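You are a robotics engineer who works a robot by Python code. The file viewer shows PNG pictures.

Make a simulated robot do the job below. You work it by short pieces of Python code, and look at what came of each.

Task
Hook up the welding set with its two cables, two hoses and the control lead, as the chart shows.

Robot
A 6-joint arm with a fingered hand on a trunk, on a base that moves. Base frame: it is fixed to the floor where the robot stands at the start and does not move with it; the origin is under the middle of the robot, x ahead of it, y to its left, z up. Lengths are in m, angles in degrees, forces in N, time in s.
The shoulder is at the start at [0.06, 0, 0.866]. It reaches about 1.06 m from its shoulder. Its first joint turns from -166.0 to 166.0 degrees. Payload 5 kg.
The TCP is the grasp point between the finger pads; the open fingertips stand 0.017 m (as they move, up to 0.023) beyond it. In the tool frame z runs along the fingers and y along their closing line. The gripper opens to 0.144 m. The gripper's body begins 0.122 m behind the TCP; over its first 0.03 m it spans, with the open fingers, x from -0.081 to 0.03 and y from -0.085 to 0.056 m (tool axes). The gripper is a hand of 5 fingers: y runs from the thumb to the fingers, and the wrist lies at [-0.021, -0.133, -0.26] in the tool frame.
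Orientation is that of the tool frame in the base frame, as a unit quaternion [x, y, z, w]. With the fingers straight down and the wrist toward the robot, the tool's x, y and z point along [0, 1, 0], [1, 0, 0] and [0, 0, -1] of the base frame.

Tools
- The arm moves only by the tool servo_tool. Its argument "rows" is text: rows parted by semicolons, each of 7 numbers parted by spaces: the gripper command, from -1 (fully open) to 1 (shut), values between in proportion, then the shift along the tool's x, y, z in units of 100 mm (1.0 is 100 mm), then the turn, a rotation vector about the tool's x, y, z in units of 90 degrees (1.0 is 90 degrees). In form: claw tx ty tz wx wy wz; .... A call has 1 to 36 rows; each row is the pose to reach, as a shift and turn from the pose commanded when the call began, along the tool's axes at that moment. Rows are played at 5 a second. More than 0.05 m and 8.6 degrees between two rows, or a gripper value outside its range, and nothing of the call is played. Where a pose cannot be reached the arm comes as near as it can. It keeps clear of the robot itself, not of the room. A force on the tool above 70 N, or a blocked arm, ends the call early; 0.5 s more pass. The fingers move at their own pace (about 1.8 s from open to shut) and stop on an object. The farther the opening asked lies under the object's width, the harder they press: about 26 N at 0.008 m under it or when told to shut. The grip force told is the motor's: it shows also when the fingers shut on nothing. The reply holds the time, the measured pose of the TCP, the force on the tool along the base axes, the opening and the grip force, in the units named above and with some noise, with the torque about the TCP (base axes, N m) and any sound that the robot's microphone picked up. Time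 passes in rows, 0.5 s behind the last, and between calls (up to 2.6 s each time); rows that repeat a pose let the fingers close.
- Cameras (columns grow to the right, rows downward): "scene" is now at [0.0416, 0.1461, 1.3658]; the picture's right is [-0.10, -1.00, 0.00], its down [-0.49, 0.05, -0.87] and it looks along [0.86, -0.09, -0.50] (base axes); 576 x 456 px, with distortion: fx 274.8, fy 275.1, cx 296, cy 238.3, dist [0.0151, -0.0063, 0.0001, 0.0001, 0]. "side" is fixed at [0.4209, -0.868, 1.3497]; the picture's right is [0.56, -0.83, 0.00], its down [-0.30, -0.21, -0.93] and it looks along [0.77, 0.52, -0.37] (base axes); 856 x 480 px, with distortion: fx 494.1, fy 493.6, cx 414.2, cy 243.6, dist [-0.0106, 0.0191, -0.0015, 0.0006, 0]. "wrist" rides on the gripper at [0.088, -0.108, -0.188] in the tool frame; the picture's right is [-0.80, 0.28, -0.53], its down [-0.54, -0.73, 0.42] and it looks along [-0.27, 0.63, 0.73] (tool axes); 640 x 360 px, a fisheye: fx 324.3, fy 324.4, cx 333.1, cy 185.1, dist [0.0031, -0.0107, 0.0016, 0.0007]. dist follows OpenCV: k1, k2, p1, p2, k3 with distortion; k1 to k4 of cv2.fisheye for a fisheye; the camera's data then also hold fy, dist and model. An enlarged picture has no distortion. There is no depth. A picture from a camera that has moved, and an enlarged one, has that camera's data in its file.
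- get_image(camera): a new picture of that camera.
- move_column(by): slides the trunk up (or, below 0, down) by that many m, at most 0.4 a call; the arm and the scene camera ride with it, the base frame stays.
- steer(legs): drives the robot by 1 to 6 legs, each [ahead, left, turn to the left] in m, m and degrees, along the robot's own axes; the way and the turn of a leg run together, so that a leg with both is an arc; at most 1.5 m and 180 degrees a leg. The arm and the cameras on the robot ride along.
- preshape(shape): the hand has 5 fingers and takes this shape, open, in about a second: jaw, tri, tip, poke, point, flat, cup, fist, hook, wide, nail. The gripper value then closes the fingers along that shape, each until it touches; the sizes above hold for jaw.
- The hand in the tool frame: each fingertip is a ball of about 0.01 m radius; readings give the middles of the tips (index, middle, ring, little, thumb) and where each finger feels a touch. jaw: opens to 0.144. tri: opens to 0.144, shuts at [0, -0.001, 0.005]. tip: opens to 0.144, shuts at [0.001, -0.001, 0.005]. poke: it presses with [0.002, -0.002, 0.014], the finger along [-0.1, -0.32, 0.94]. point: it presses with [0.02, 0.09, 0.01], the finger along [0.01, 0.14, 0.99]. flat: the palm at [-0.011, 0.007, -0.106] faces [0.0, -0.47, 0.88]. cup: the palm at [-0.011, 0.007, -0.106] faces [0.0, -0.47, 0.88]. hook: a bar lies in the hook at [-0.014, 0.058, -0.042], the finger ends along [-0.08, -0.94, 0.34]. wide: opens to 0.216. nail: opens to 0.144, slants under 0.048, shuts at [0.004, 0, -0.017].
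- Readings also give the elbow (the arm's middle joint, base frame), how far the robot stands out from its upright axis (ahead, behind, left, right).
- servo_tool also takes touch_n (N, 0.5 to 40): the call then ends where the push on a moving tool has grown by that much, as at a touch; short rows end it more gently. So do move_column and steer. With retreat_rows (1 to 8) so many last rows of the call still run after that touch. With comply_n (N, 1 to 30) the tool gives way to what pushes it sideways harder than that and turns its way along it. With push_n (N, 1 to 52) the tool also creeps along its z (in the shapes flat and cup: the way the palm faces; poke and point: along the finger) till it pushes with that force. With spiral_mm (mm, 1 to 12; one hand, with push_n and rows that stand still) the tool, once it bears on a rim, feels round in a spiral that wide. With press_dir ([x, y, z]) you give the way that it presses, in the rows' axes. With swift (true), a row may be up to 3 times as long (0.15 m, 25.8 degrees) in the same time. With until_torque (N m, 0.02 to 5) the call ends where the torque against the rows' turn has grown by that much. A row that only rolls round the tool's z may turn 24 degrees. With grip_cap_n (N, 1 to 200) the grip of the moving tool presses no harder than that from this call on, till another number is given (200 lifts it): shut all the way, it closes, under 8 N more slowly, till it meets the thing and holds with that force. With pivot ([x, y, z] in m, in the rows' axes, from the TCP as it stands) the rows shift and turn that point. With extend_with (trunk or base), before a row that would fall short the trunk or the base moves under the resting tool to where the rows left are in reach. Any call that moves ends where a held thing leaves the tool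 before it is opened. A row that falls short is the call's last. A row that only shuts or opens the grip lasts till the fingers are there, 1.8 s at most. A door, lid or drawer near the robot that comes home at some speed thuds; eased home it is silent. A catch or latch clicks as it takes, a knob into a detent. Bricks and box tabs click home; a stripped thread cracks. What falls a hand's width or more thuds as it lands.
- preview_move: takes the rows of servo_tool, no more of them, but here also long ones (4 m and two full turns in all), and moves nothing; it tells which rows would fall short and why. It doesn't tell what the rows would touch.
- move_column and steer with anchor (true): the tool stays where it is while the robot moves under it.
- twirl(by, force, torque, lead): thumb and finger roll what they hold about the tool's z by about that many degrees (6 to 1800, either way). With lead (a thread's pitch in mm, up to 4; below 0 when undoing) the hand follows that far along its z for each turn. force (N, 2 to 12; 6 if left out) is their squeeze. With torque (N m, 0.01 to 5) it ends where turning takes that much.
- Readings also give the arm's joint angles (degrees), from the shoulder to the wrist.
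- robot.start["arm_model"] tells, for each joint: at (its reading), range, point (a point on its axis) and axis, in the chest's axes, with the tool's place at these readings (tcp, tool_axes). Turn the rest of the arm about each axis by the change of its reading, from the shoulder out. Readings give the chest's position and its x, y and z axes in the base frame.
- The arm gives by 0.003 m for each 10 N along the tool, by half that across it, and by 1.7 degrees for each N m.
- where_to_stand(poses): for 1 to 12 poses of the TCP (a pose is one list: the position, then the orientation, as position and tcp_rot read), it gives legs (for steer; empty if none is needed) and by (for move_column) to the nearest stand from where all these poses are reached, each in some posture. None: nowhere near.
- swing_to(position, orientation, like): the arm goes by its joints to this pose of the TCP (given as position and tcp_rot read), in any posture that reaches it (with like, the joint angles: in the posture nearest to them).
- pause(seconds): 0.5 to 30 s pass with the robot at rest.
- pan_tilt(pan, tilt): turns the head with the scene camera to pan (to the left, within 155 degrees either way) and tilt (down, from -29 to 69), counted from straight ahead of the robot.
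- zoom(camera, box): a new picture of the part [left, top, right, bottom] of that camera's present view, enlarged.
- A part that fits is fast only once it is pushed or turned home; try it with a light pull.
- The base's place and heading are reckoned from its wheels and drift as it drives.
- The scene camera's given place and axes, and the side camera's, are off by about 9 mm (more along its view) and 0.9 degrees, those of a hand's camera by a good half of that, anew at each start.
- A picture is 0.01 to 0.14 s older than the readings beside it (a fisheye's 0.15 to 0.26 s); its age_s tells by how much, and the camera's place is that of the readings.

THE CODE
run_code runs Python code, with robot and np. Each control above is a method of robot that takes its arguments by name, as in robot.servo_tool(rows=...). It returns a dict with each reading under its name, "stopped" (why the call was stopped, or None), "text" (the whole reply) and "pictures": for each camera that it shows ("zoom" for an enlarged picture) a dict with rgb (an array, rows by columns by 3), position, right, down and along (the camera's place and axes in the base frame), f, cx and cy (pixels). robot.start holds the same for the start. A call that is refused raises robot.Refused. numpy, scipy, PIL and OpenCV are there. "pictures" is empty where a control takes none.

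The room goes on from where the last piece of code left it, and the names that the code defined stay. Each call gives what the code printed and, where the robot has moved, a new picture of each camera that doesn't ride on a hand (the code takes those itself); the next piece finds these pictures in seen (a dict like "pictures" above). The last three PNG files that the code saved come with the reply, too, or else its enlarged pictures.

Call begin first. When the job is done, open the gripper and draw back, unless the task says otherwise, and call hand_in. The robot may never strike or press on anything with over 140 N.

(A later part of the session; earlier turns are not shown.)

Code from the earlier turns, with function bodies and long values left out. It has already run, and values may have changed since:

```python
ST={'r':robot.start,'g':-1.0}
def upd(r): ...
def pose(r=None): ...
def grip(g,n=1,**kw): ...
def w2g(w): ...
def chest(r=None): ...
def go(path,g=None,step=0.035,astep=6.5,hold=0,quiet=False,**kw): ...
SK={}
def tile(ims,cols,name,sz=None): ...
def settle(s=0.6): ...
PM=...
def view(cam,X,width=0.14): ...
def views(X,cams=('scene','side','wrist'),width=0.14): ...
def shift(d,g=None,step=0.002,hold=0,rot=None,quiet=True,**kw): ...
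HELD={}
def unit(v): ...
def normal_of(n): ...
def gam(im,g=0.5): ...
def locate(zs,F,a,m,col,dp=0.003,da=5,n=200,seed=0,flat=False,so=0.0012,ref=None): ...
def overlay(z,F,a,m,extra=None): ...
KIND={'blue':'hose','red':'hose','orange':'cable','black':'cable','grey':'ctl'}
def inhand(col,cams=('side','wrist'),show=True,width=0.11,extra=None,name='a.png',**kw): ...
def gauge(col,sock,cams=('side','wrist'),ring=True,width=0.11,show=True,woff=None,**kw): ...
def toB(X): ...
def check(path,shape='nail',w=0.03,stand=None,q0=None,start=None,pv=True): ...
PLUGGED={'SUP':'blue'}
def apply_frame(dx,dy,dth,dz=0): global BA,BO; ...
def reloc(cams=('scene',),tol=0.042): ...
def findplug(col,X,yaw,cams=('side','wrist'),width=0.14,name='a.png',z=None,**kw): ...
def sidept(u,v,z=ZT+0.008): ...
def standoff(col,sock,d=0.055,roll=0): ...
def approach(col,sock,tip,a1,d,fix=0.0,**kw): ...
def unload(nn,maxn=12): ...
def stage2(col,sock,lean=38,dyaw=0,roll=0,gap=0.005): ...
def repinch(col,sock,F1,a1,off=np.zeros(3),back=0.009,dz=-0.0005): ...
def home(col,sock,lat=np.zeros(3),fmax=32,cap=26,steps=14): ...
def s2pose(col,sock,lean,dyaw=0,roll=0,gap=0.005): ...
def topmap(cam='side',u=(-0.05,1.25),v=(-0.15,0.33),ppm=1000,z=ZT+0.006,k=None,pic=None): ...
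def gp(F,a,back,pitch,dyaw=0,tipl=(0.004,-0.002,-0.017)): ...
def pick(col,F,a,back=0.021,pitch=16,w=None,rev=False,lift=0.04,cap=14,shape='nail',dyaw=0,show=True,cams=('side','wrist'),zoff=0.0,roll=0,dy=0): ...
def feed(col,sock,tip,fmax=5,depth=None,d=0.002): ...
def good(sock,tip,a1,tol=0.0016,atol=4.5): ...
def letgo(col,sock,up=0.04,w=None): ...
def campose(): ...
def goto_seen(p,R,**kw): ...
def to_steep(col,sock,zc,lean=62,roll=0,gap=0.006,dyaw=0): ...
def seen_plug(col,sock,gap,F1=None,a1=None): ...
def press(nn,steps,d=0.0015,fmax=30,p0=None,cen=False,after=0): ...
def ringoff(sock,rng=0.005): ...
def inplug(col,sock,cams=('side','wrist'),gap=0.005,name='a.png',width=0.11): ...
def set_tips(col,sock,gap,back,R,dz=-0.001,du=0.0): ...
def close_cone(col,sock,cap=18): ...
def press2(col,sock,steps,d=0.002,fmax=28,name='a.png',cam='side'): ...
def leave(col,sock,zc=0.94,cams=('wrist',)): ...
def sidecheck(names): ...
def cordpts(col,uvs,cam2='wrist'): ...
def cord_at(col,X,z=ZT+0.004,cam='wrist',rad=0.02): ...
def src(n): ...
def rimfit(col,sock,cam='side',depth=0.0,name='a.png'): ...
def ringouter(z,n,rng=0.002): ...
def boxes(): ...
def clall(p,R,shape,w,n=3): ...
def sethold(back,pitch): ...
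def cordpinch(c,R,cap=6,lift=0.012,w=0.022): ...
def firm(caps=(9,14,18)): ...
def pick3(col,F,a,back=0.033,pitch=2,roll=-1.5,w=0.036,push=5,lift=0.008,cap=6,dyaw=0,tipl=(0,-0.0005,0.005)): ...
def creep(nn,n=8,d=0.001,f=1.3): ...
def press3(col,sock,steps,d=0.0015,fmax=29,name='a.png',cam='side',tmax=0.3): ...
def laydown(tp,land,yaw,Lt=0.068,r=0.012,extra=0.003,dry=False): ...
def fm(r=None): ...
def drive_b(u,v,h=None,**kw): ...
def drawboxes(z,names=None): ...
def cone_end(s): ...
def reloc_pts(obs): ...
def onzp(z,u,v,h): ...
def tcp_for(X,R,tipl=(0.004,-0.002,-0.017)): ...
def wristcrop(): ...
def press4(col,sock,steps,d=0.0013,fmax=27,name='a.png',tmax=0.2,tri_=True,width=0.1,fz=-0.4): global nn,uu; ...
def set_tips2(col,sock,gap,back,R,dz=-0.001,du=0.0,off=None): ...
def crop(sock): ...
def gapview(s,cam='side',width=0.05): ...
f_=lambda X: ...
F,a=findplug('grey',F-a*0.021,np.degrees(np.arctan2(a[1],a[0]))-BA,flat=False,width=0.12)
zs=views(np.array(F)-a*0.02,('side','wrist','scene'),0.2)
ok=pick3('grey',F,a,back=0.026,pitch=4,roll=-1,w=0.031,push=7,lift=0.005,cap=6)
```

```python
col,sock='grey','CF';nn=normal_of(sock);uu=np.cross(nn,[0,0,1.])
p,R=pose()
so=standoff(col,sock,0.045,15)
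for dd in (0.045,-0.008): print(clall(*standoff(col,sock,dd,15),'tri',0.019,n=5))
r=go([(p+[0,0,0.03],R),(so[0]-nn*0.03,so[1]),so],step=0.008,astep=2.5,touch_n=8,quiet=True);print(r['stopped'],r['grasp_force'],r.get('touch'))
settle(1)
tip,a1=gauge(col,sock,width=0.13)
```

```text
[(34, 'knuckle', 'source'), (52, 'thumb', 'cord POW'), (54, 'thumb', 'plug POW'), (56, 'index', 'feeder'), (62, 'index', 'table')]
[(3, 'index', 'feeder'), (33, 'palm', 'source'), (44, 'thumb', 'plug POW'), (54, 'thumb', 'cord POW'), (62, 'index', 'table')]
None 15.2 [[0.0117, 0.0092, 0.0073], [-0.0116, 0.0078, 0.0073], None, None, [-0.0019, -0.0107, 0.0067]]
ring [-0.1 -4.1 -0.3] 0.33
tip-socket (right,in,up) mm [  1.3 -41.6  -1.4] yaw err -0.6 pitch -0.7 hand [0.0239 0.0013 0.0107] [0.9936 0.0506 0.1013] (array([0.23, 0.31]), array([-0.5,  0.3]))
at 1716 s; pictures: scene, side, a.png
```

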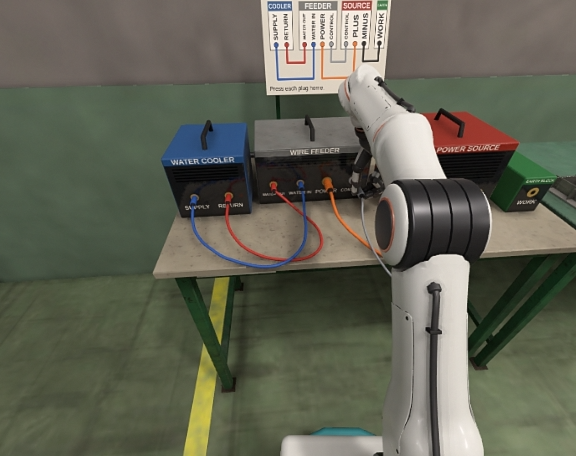

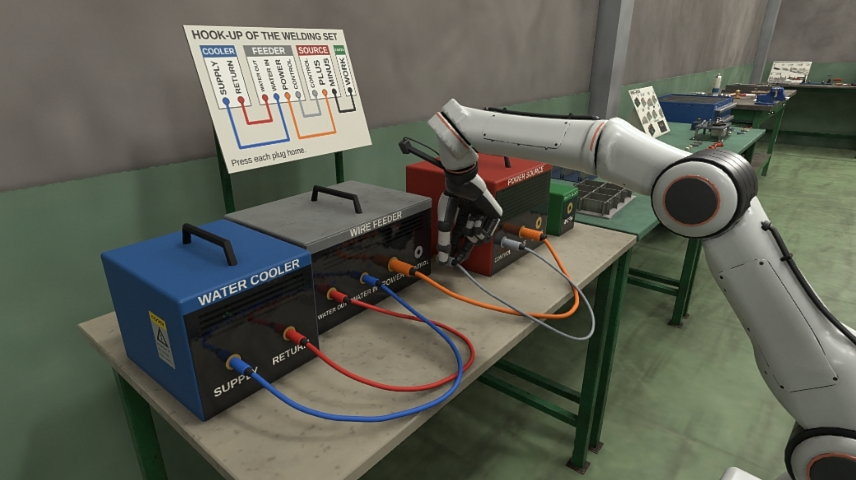

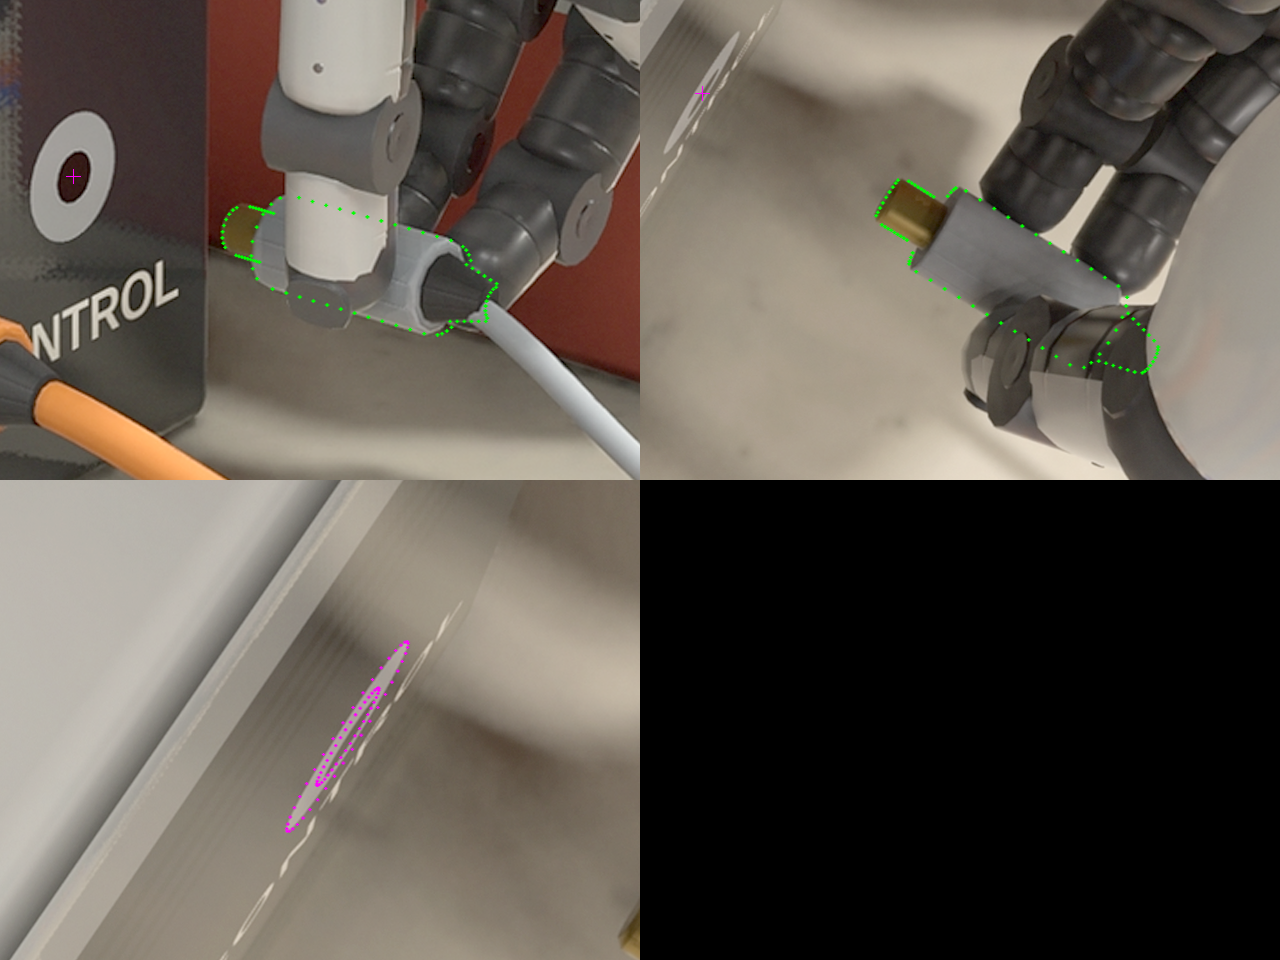

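```python
r=shift(SK[sock]-nn*0.006-tip,step=0.004,touch_n=5);print(r['stopped']);settle(1)
ims=[gam(view('side',SK[sock]-nn*0.008,0.06)['rgb'],0.6),gam(view('wrist',SK[sock]-nn*0.008,0.07)['rgb'],0.6)]
x,f=creep(nn,9)
ims+=[gam(view('side',SK[sock]-nn*0.008,0.06)['rgb'],0.6),gam(view('wrist',SK[sock]-nn*0.008,0.07)['rgb'],0.6)]
tile(ims,2,'b.png')
rimfit(col,sock)
```

```text
None
crept 9.0 mm, force 3.4
ring [-0.3  0.3 -0.1] 0.45 pin right -1.2 up -1.3 score 0.88
at 1727 s; pictures: scene, side, b.png, a.png
```

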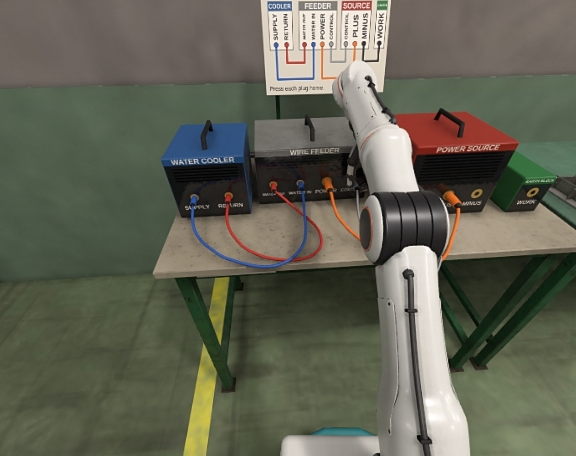

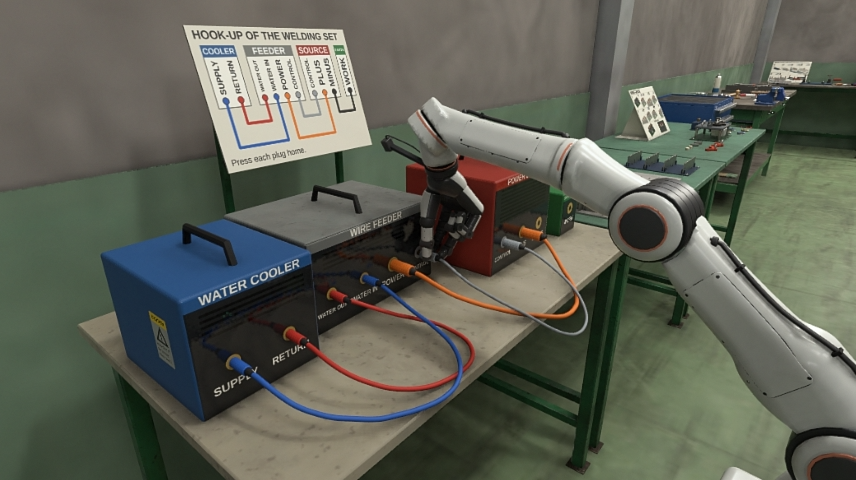

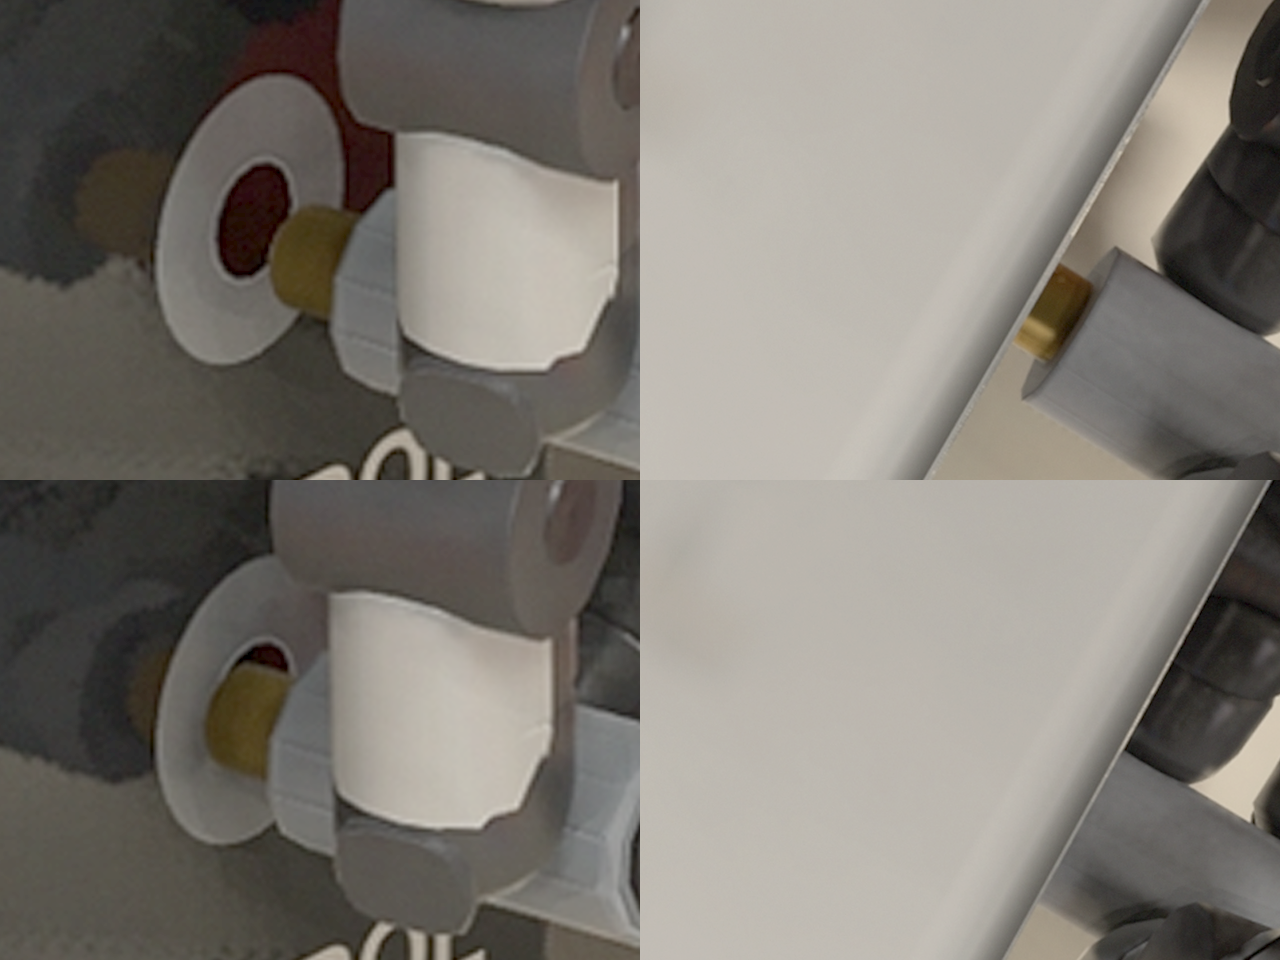

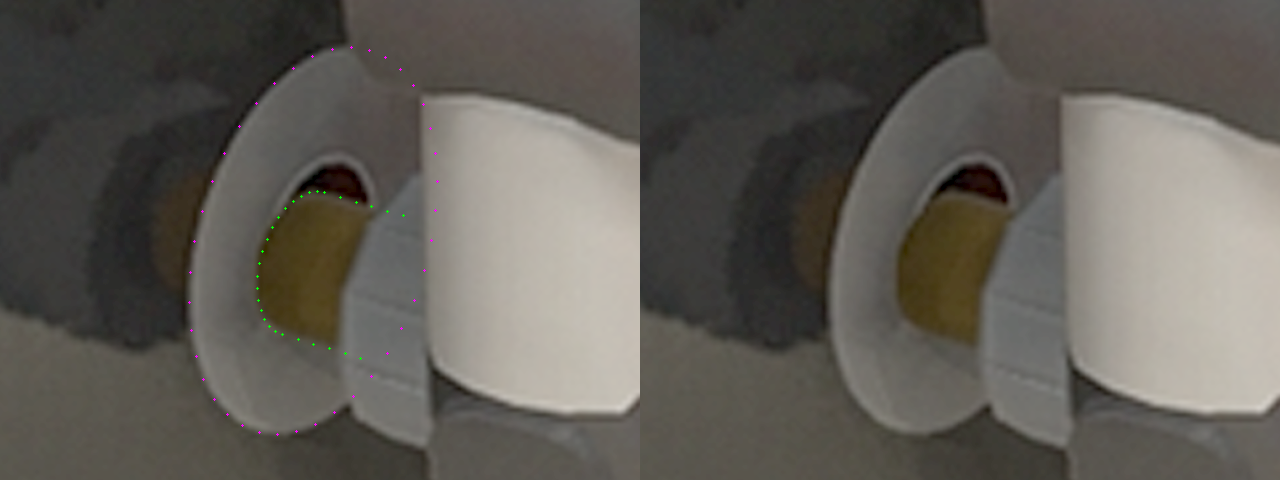

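```python
pc=pose()[0].copy()
shift(-nn*0.003,step=0.001,hold=1);shift(uu*0.0013+np.array([0,0,0.0016]),step=0.001,hold=2);settle(0.6)
print(((pose()[0]-pc)@np.array([uu,nn,[0,0,1]]).T*1000).round(1))
x,f=creep(nn,5)
print(((pose()[0]-pc)@np.array([uu,nn,[0,0,1]]).T*1000).round(1),fm())
rimfit(col,sock)
```

```text
[ 1.7 -0.3  0.5]
crept 3.0 mm, force 2.5
[1.4 0.7 1.6] [ 1.9562 -3.0718 -0.79  ]
ring [-0.2  0.2 -0.1] 0.49 pin right -1.3 up 0.3 score 0.84
at 1733 s; pictures: scene, side, a.png
```

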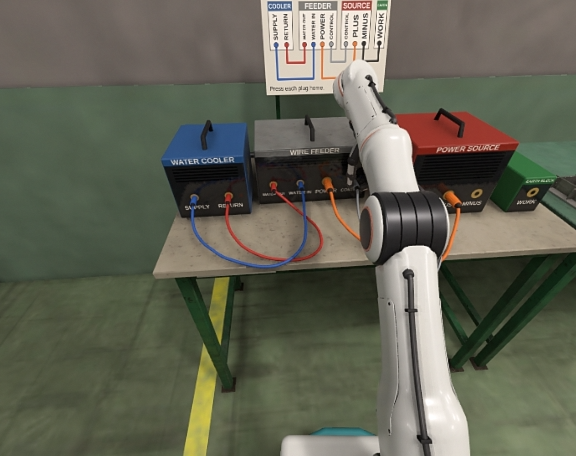

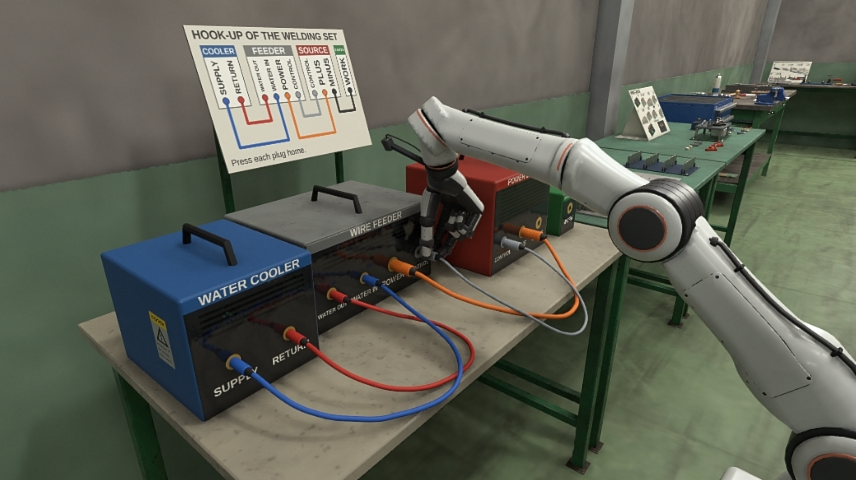

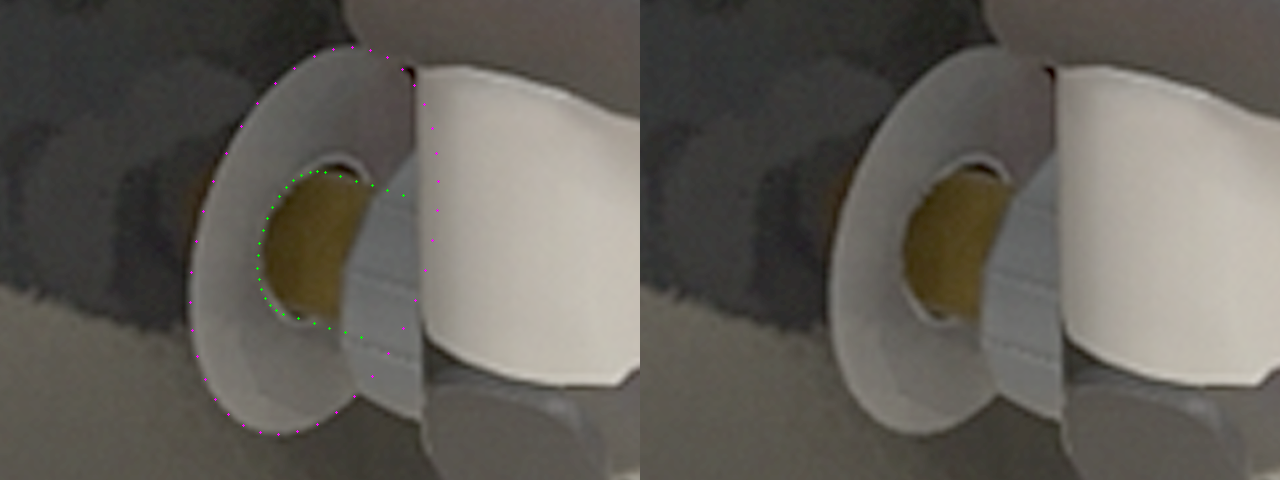

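```python
shift(uu*0.0006,step=0.001,hold=2);print(fm())
press(nn,10,d=0.0015,fmax=11,cen=True,p0=pc)
tile([gam(view('side',SK[sock]-nn*0.015,0.08)['rgb'],0.6),gam(view('side',SK[sock]-nn*0.015+[0,0,0.05],0.2)['rgb'],0.6)],2,'a.png')
```

```text
[ 1.6228 -1.9737 -0.21  ]
2:(1 -4.1 -1) 5:(-0 -5.0 -0) 6:(1 -5.0 -1) 7:(2 -7.4 0) 7:(2 -9.8 0) 9:(2 -11.9 0) T [-0.08, -0.02, -0.01] tips [ 11  15   6  -2 -19   5]
at 1740 s; pictures: scene, side, a.png
```

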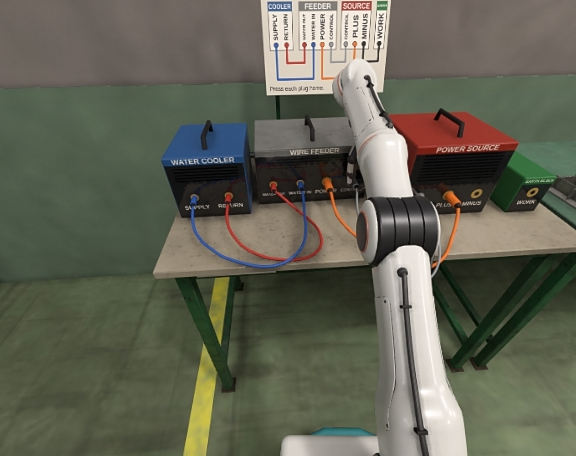

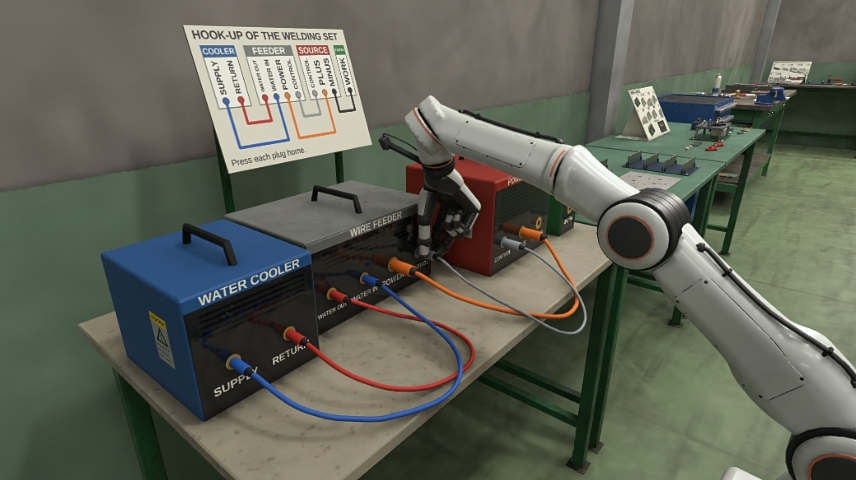

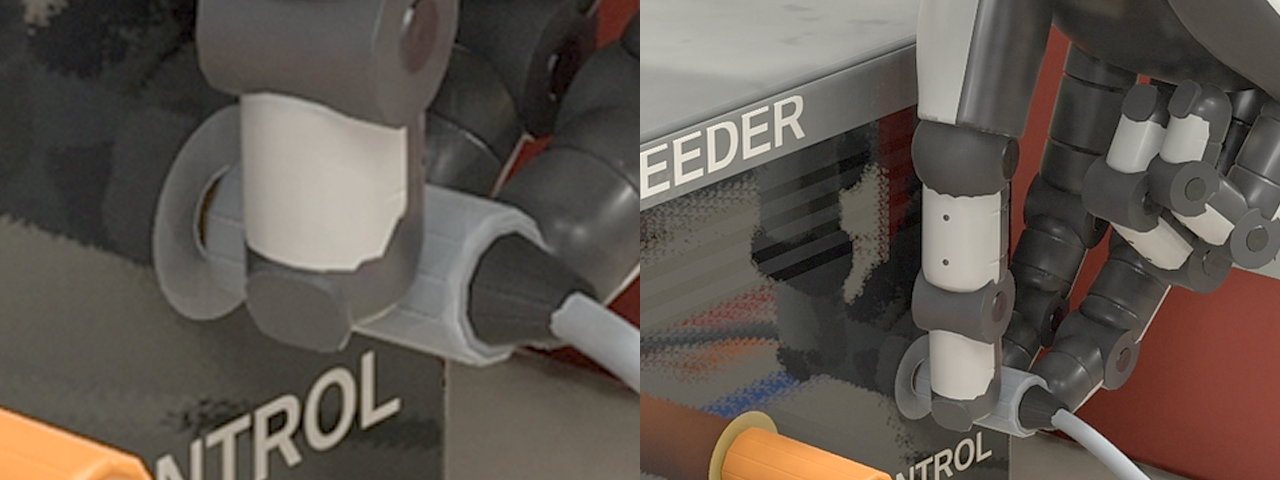

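```python
letgo(col,sock,w=0.033)
tile([gam(view('side',SK[sock]-nn*0.025,0.1)['rgb'],0.6)],1,'b.png')
r=shift(-nn*0.05+np.array([0,0,0.01]),step=0.01,touch_n=6);print(r['stopped'])
upd(robot.preshape(shape='tip'));ST['g']=-1;ST['cmd']=None
grip(w2g(0.032),3);settle();ST['cmd']=pose()
F1,a1,off=inplug(col,sock)
```

```text
None
ring [-2.1 -7.2  0. ] 0.22 face [ 1.7 -2.5 -0.7] rear [  0.2 -44.5  -1.1] (array([0.24, 0.19]), array([-0.6,  0.2]))
at 1752 s; pictures: scene, side, b.png, a.png
```

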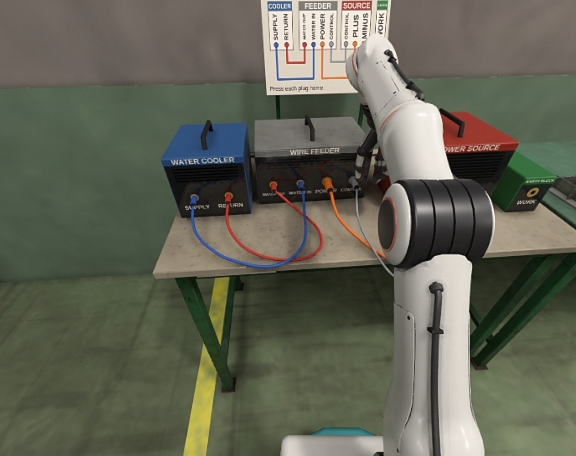

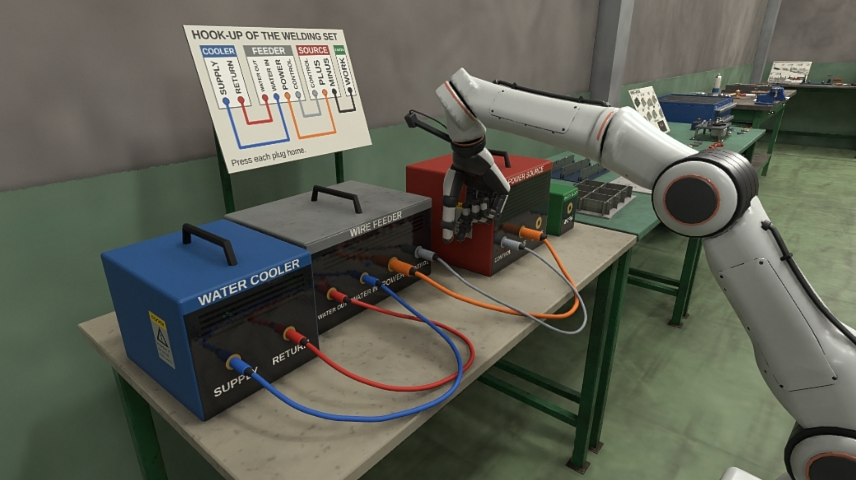

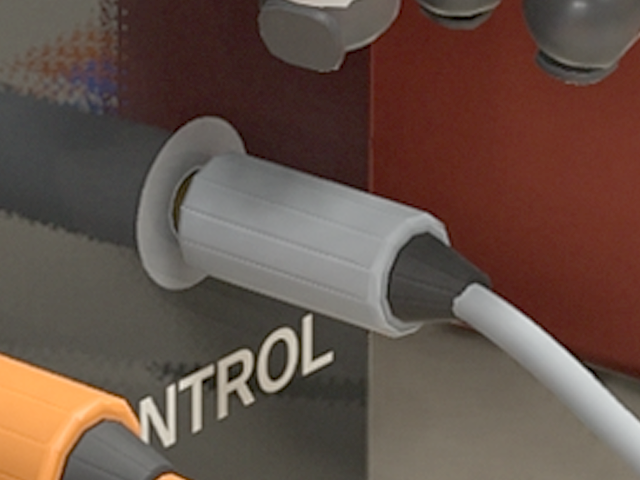

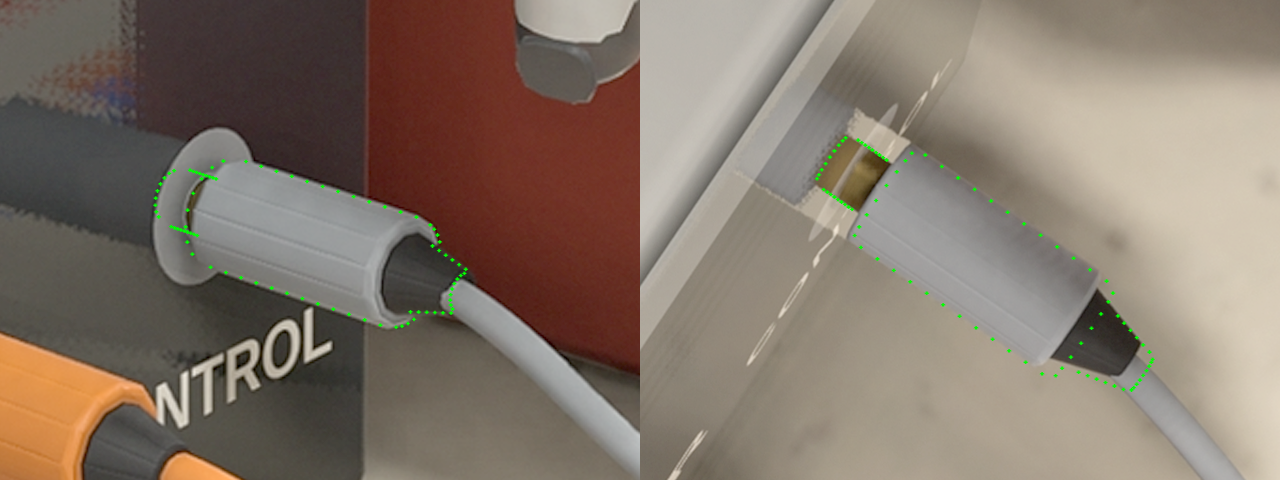

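```python
PLUGGED_bak=dict(PLUGGED)
PLUGGED[sock]=col; g_before=gapview(sock); PLUGGED.pop(sock)
tile([g_before,gapview('CS')],2,'a.png')
for lean in (62,):
  for roll in (0,-8):
    pp,R=s2pose(col,sock,lean,roll=roll,gap=0.005)
    print(lean,roll,clall(pp,R,'tip',0.032,n=4),clall(pp+nn*0.012,R,'tip',0.012,n=4))
    b=chest()
    check([(pp+[0,0,0.045],R),(pp+nn*0.015,R)],'tip',stand=(b[0][0],b[0][1],np.degrees(np.arctan2(b[1][1,0],b[1][0,0])),0.76))
print(chest())
```

```text
62 0 [(23, 'thumb', 'cord POW'), (35, 'thumb', 'plug POW'), (44, 'curled', 'table'), (46, 'index', 'feeder')] [(19, 'thumb', 'cord POW'), (34, 'index', 'feeder'), (36, 'thumb', 'plug POW'), (44, 'curled', 'table')]
[0.577 0.226 0.973] [ -9.   1. 100. -82.  50. 141.] min|j6| 50 maxj4 100 (0.031, 'knuckle', 'source') 
[0.577 0.241 0.928] [ -9.   5. 102. -88.  47. 150.] min|j6| 47 maxj4 102 (0.019, 'thumb', 'cord POW') 
62 -8 [(16, 'thumb', 'cord POW'), (34, 'thumb', 'plug POW'), (44, 'curled', 'table'), (46, 'index', 'feeder')] [(12, 'thumb', 'cord POW'), (32, 'thumb', 'plug POW'), (34, 'index', 'feeder'), (44, 'curled', 'table')]
[0.577 0.226 0.973] [-11.   2. 102. -93.  53. 144.] min|j6| 53 maxj4 102 (0.032, 'knuckle', 'source') 
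[0.576 0.241 0.928] [-10.   5. 104. -99.  52. 153.] min|j6| 52 maxj4 104 (0.012, 'thumb', 'cord POW') 
(array([ 1.1191, -1.089 ,  0.8931]), array([[ 0.1879, -0.9822, -0.0001],
       [ 0.9822,  0.1879,  0.0015],
       [-0.0015, -0.0003,  1.    ]]))
at 1752 s; pictures: a.png
```

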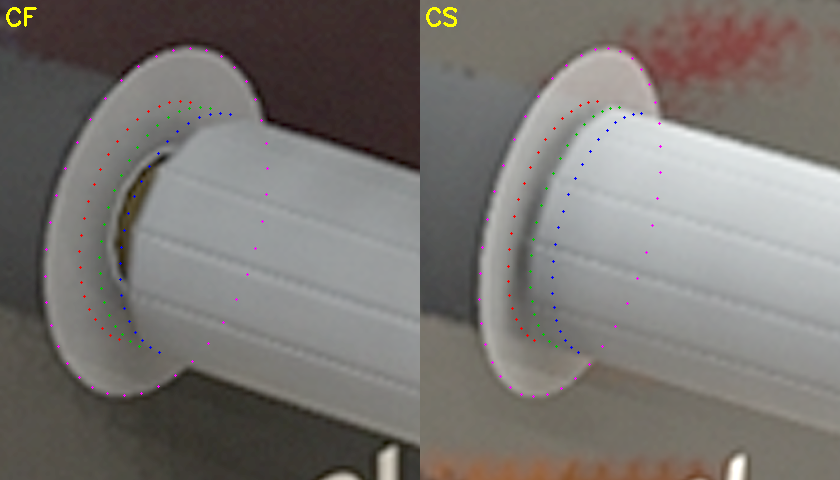

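```python
R2=to_steep(col,sock,0.76,gap=0.005,roll=4)
off,sc=ringoff(sock);print(off,sc)
F1,a1,off2=inplug(col,sock)
```

```text
[0.578 0.206 0.993] [ -7.  10.  90. -60.  65. 103.] min|j6| 65 maxj4 90 (0.033, 'knuckle', 'source') 
every row is in reach
[1.119, -1.0899, 0.7613] None
[0.577 0.216 0.973] [ -8.  -1. 100. -76.  48. 139.] min|j6| 48 maxj4 100 (0.054, 'thumb', 'plug POW') 
[0.577 0.226 0.946] [ -8.   1. 102. -79.  46. 145.] min|j6| 46 maxj4 102 (0.04, 'thumb', 'cord POW') 
[0.577 0.241 0.928] [ -8.   4. 101. -82.  45. 148.] min|j6| 45 maxj4 101 (0.023, 'thumb', 'cord POW') 
every row is in reach
[-0.0017 -0.0028  0.    ] 0.34
ring [-1.5 -2.9  0. ] 0.34 face [ 0.6 -4.  -1. ] rear [ -1.4 -46.   -0.5] (array([0.16, 0.18]), array([-0.,  0.]))
at 1760 s; pictures: scene, side, a.png
```

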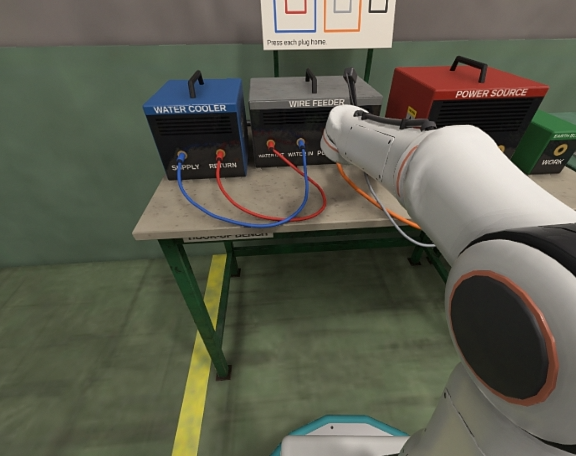

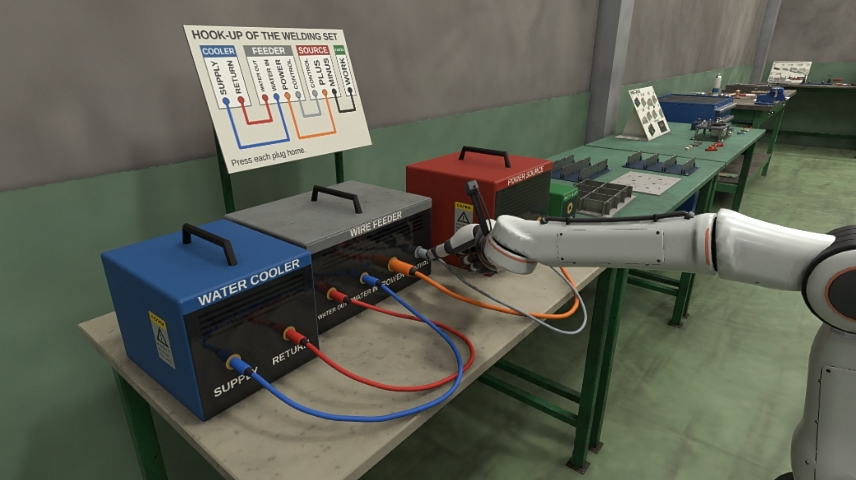

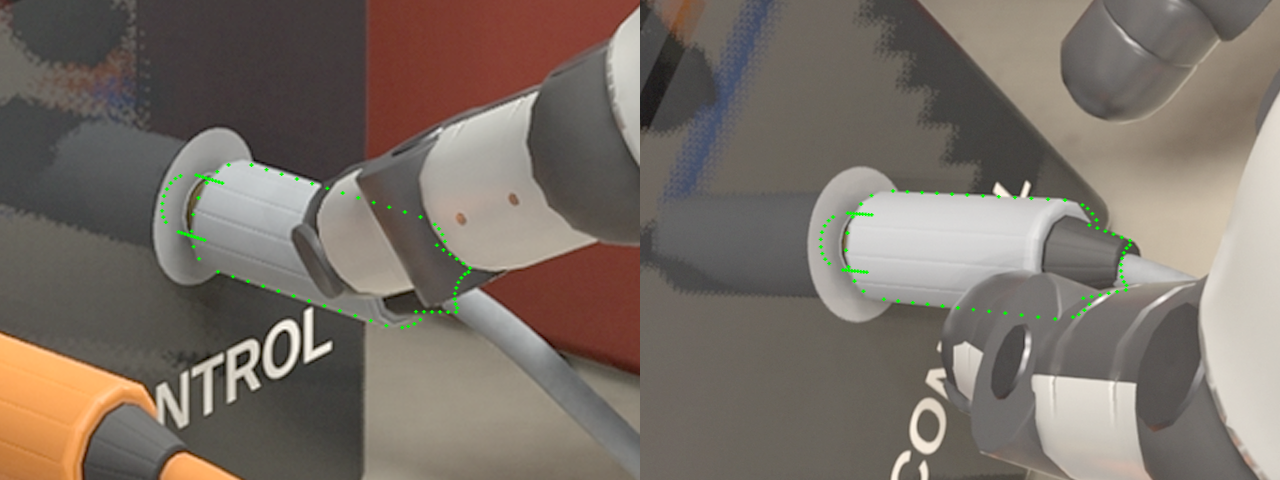

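```python
set_tips2(col,sock,0.005,0.0105,R2,dz=-0.0015,off=off)
close_cone(col,sock,cap=7)
tile([HELD['i1'],HELD['i2'],HELD['i3']],2,'a.png')
```

```text
tcp-target [ 1.6 -1.5  1.9]
closed F 0.4 -4.6 -0.1 7.4 [  3   5   5   0 -16   6] None
at 1766 s; pictures: scene, side, a.png
```

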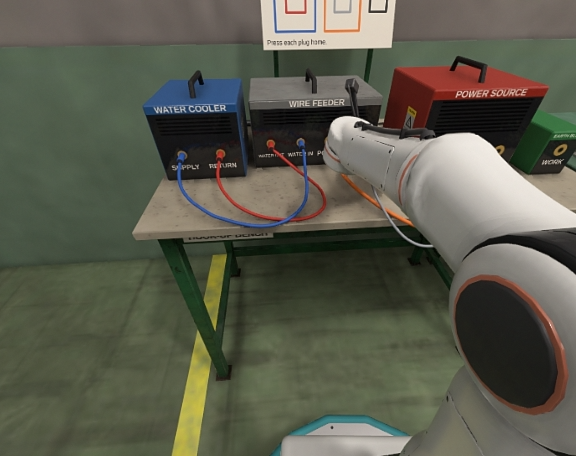

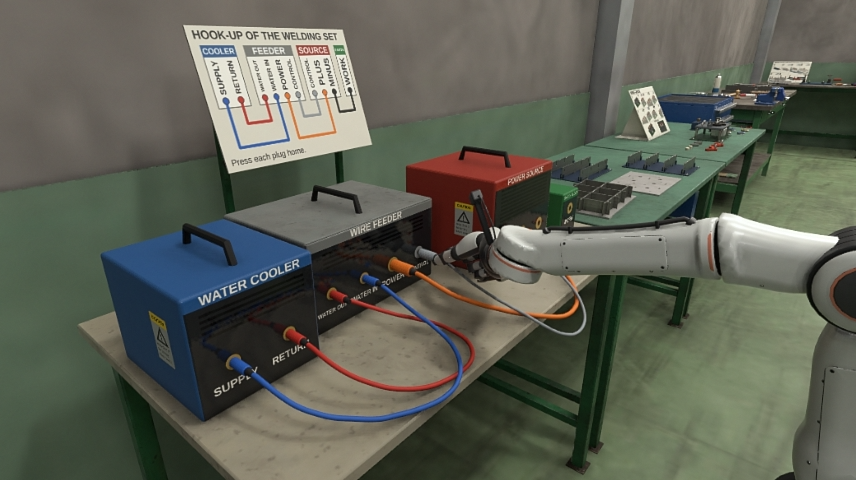

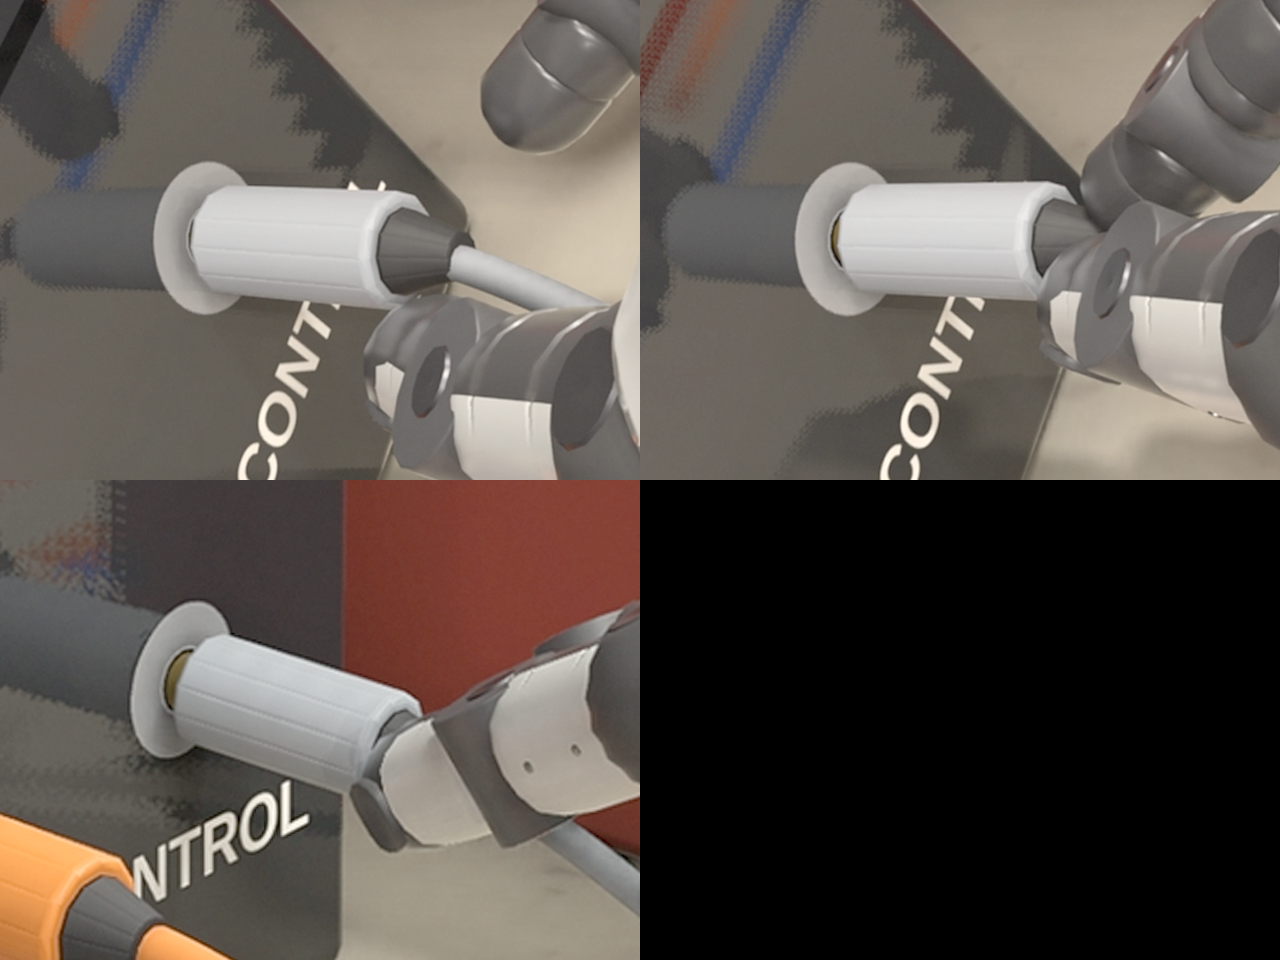

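```python
m=PM[KIND[col]]
zs=views(SK[sock]-nn*0.025,('side','wrist'),0.09)
off3,sc=ringoff(sock);print(off3,sc)
for z in zs:
    if z['cam']=='wrist': z['position']=z['position']-off3
ims=[overlay(z,SK[sock]-nn*0.005,nn,m) for z in zs]
F1,a1,q=locate(zs,SK[sock]-nn*0.006,unit(nn+[0,0,0.08]),m,col,dp=0.0015,da=5,so=0.0005,n=200)
f=lambda X:(np.array([X@uu,X@nn,X[2]])*1000).round(1)
print('face',f(F1-SK[sock]),'rear',f(F1-a1*m['L']-SK[sock]),q)
ims+=[overlay(z,F1,a1,m) for z in zs]
tile(ims,2,'a.png')
```

```text
[-0.0009 -0.004   0.    ] 0.35
face [ 1.8 -3.4 -1.1] rear [  1.1 -45.4  -1.6] (array([0.21, 0.18]), array([0.1, 0.2]))
at 1766 s; pictures: a.png
```

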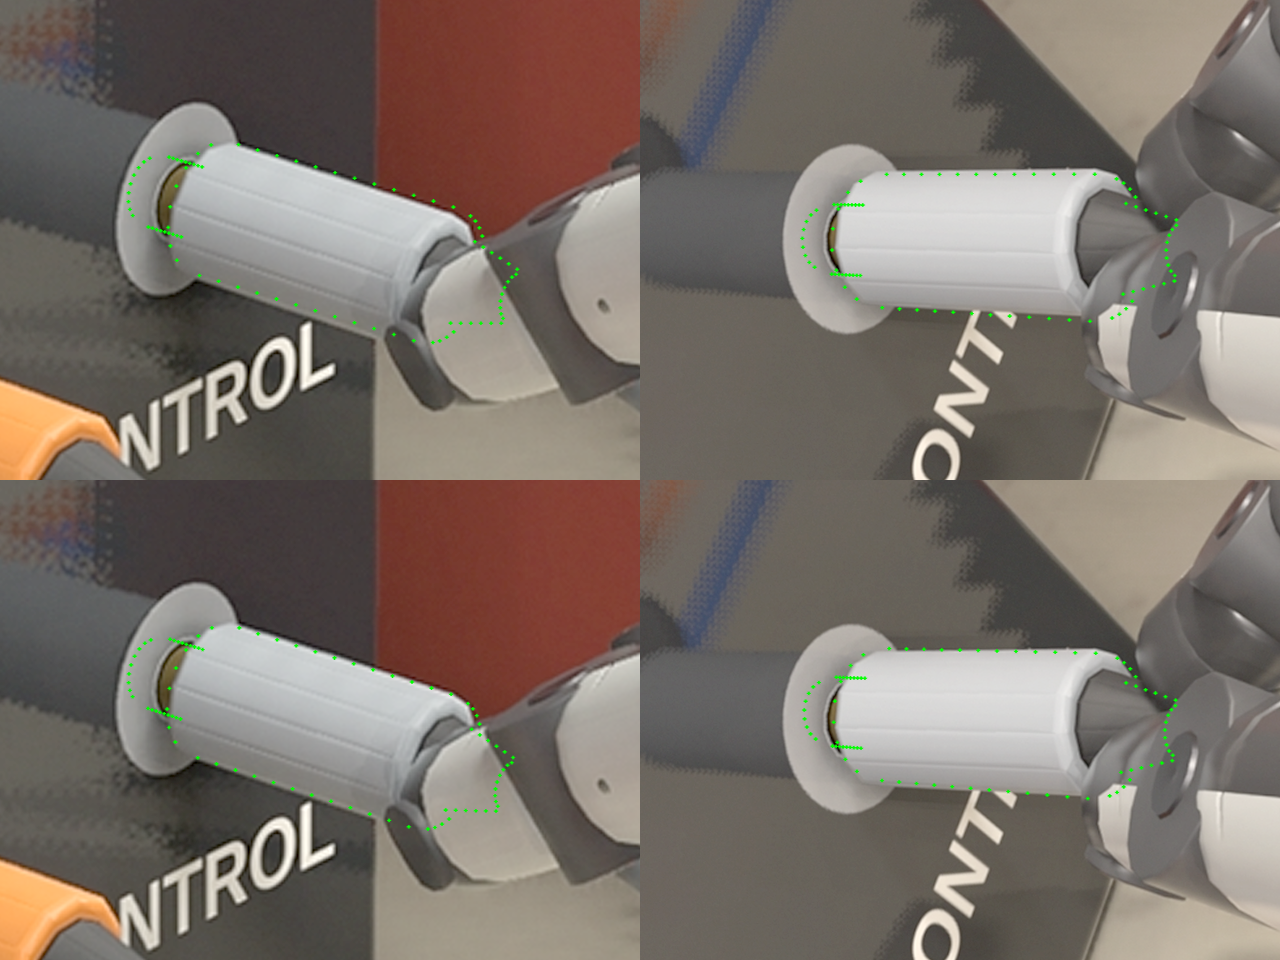

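```python
shift(-uu*0.0007+np.array([0,0,0.001]),step=0.001,hold=2);print(fm())
grip(1,3,grip_cap_n=10);print(fm())
ok=press4(col,sock,14,d=0.0017,tri_=False,tmax=0.4,fz=0.0,fmax=28);print(ok)
```

```text
[ 1.0533 -4.1326 -0.07  ]
[ 0.3728 -4.6852  0.02  ]
2:(0 -6.7 0) T [-0.05, -0.01, 0.02] tips [  2   7   6   0 -14   7]
3:(-0 -9.3 0) T [-0.01, 0.02, 0.04] tips [  2   7   6  -1 -12   6]
1:(-0 -6.2 -0) T [-0.03, -0.01, -0.03] tips [  2   8   7  -4 -10   6]
1:(0 -8.0 -0) T [-0.04, 0.0, 0.05] tips [  2   7   7  -4 -10   6]
2:(0 -8.9 1) T [-0.06, 0.0, 0.04] tips [  1   6   6  -2 -10   6]
1:(1 -12.1 0) T [-0.02, -0.02, 0.0] tips [  1   6   6  -2 -10   6]
0:(1 -12.6 0) T [0.0, 0.0, -0.04] tips [  1   6   6  -2 -10   6]
-0:(1 -16.4 -0) T [-0.07, -0.03, 0.04] tips [  1   6   6  -3 -10   5]
1:(1 -20.4 0) T [-0.08, -0.01, 0.04] tips [  1   6   6  -3 -10   5]
2:(1 -18.3 0)['heard: snap'] T [-0.04, 0.0, 0.04] tips [ 1  6  6 -3 -9  6]
end: f 18.3 T -0.04 skew 4.4 10.5 [[0.0052, 0.0037, 0.0119], None, None, None, [0.0002, -0.0077, 0.0137]]
True
at 1781 s; pictures: scene, side, a.png
```

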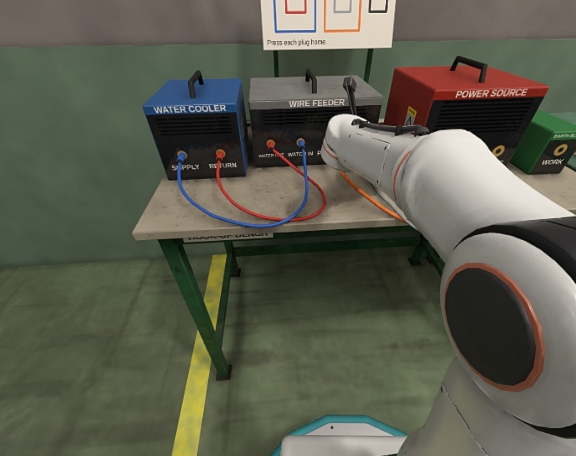

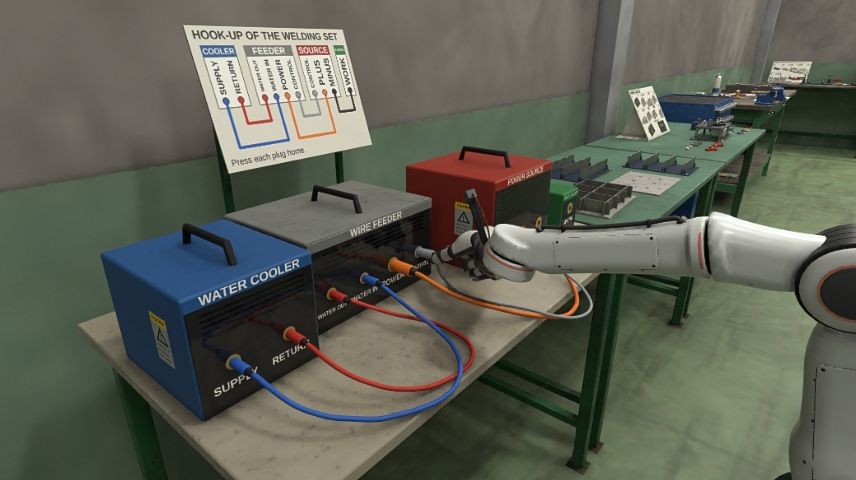

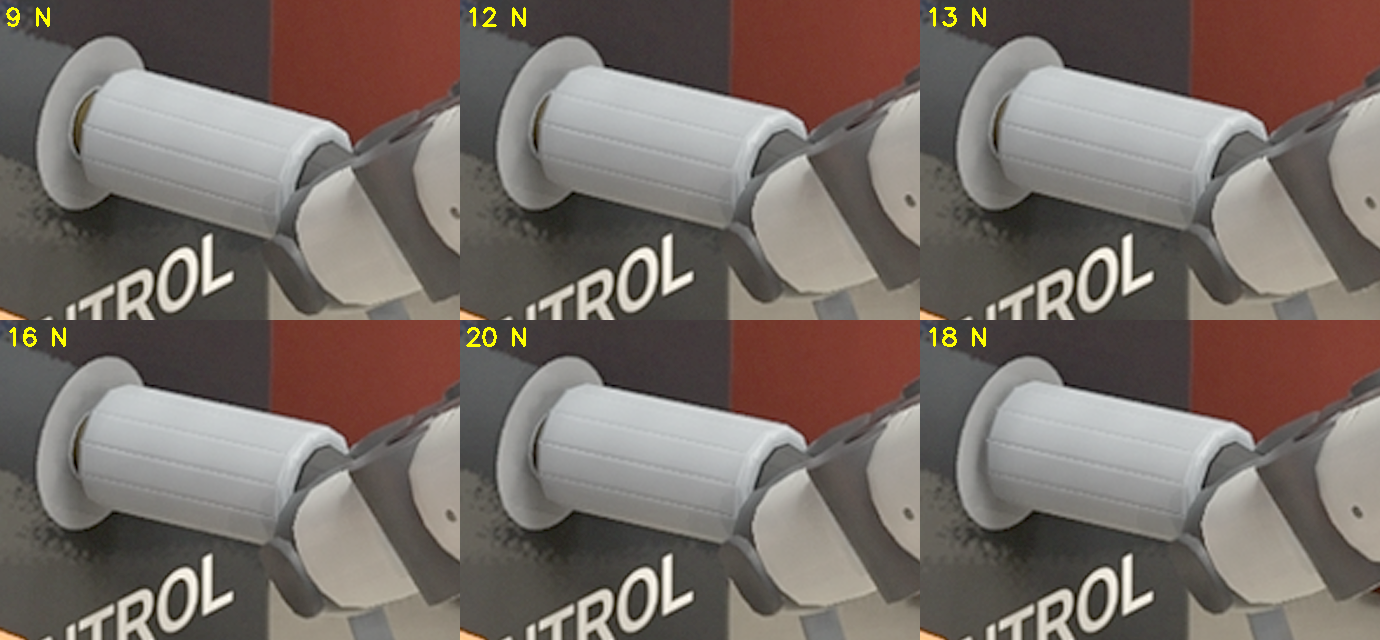

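```python
leave(col,sock)
r=shift(-nn*0.03+np.array([0,0,0.1]),step=0.02);settle(1)
tile([gapview('CF'),gapview('CS'),gapview('POW'),gapview('PLUS')],2,'a.png')
print(PLUGGED)
```

```text
[1.1193, -1.0892, 0.9394] None
{'SUP': 'blue', 'RET': 'red', 'WOUT': 'red', 'WIN': 'blue', 'POW': 'orange', 'PLUS': 'orange', 'CS': 'grey', 'CF': 'grey'}
at 1792 s; pictures: scene, side, a.png
```

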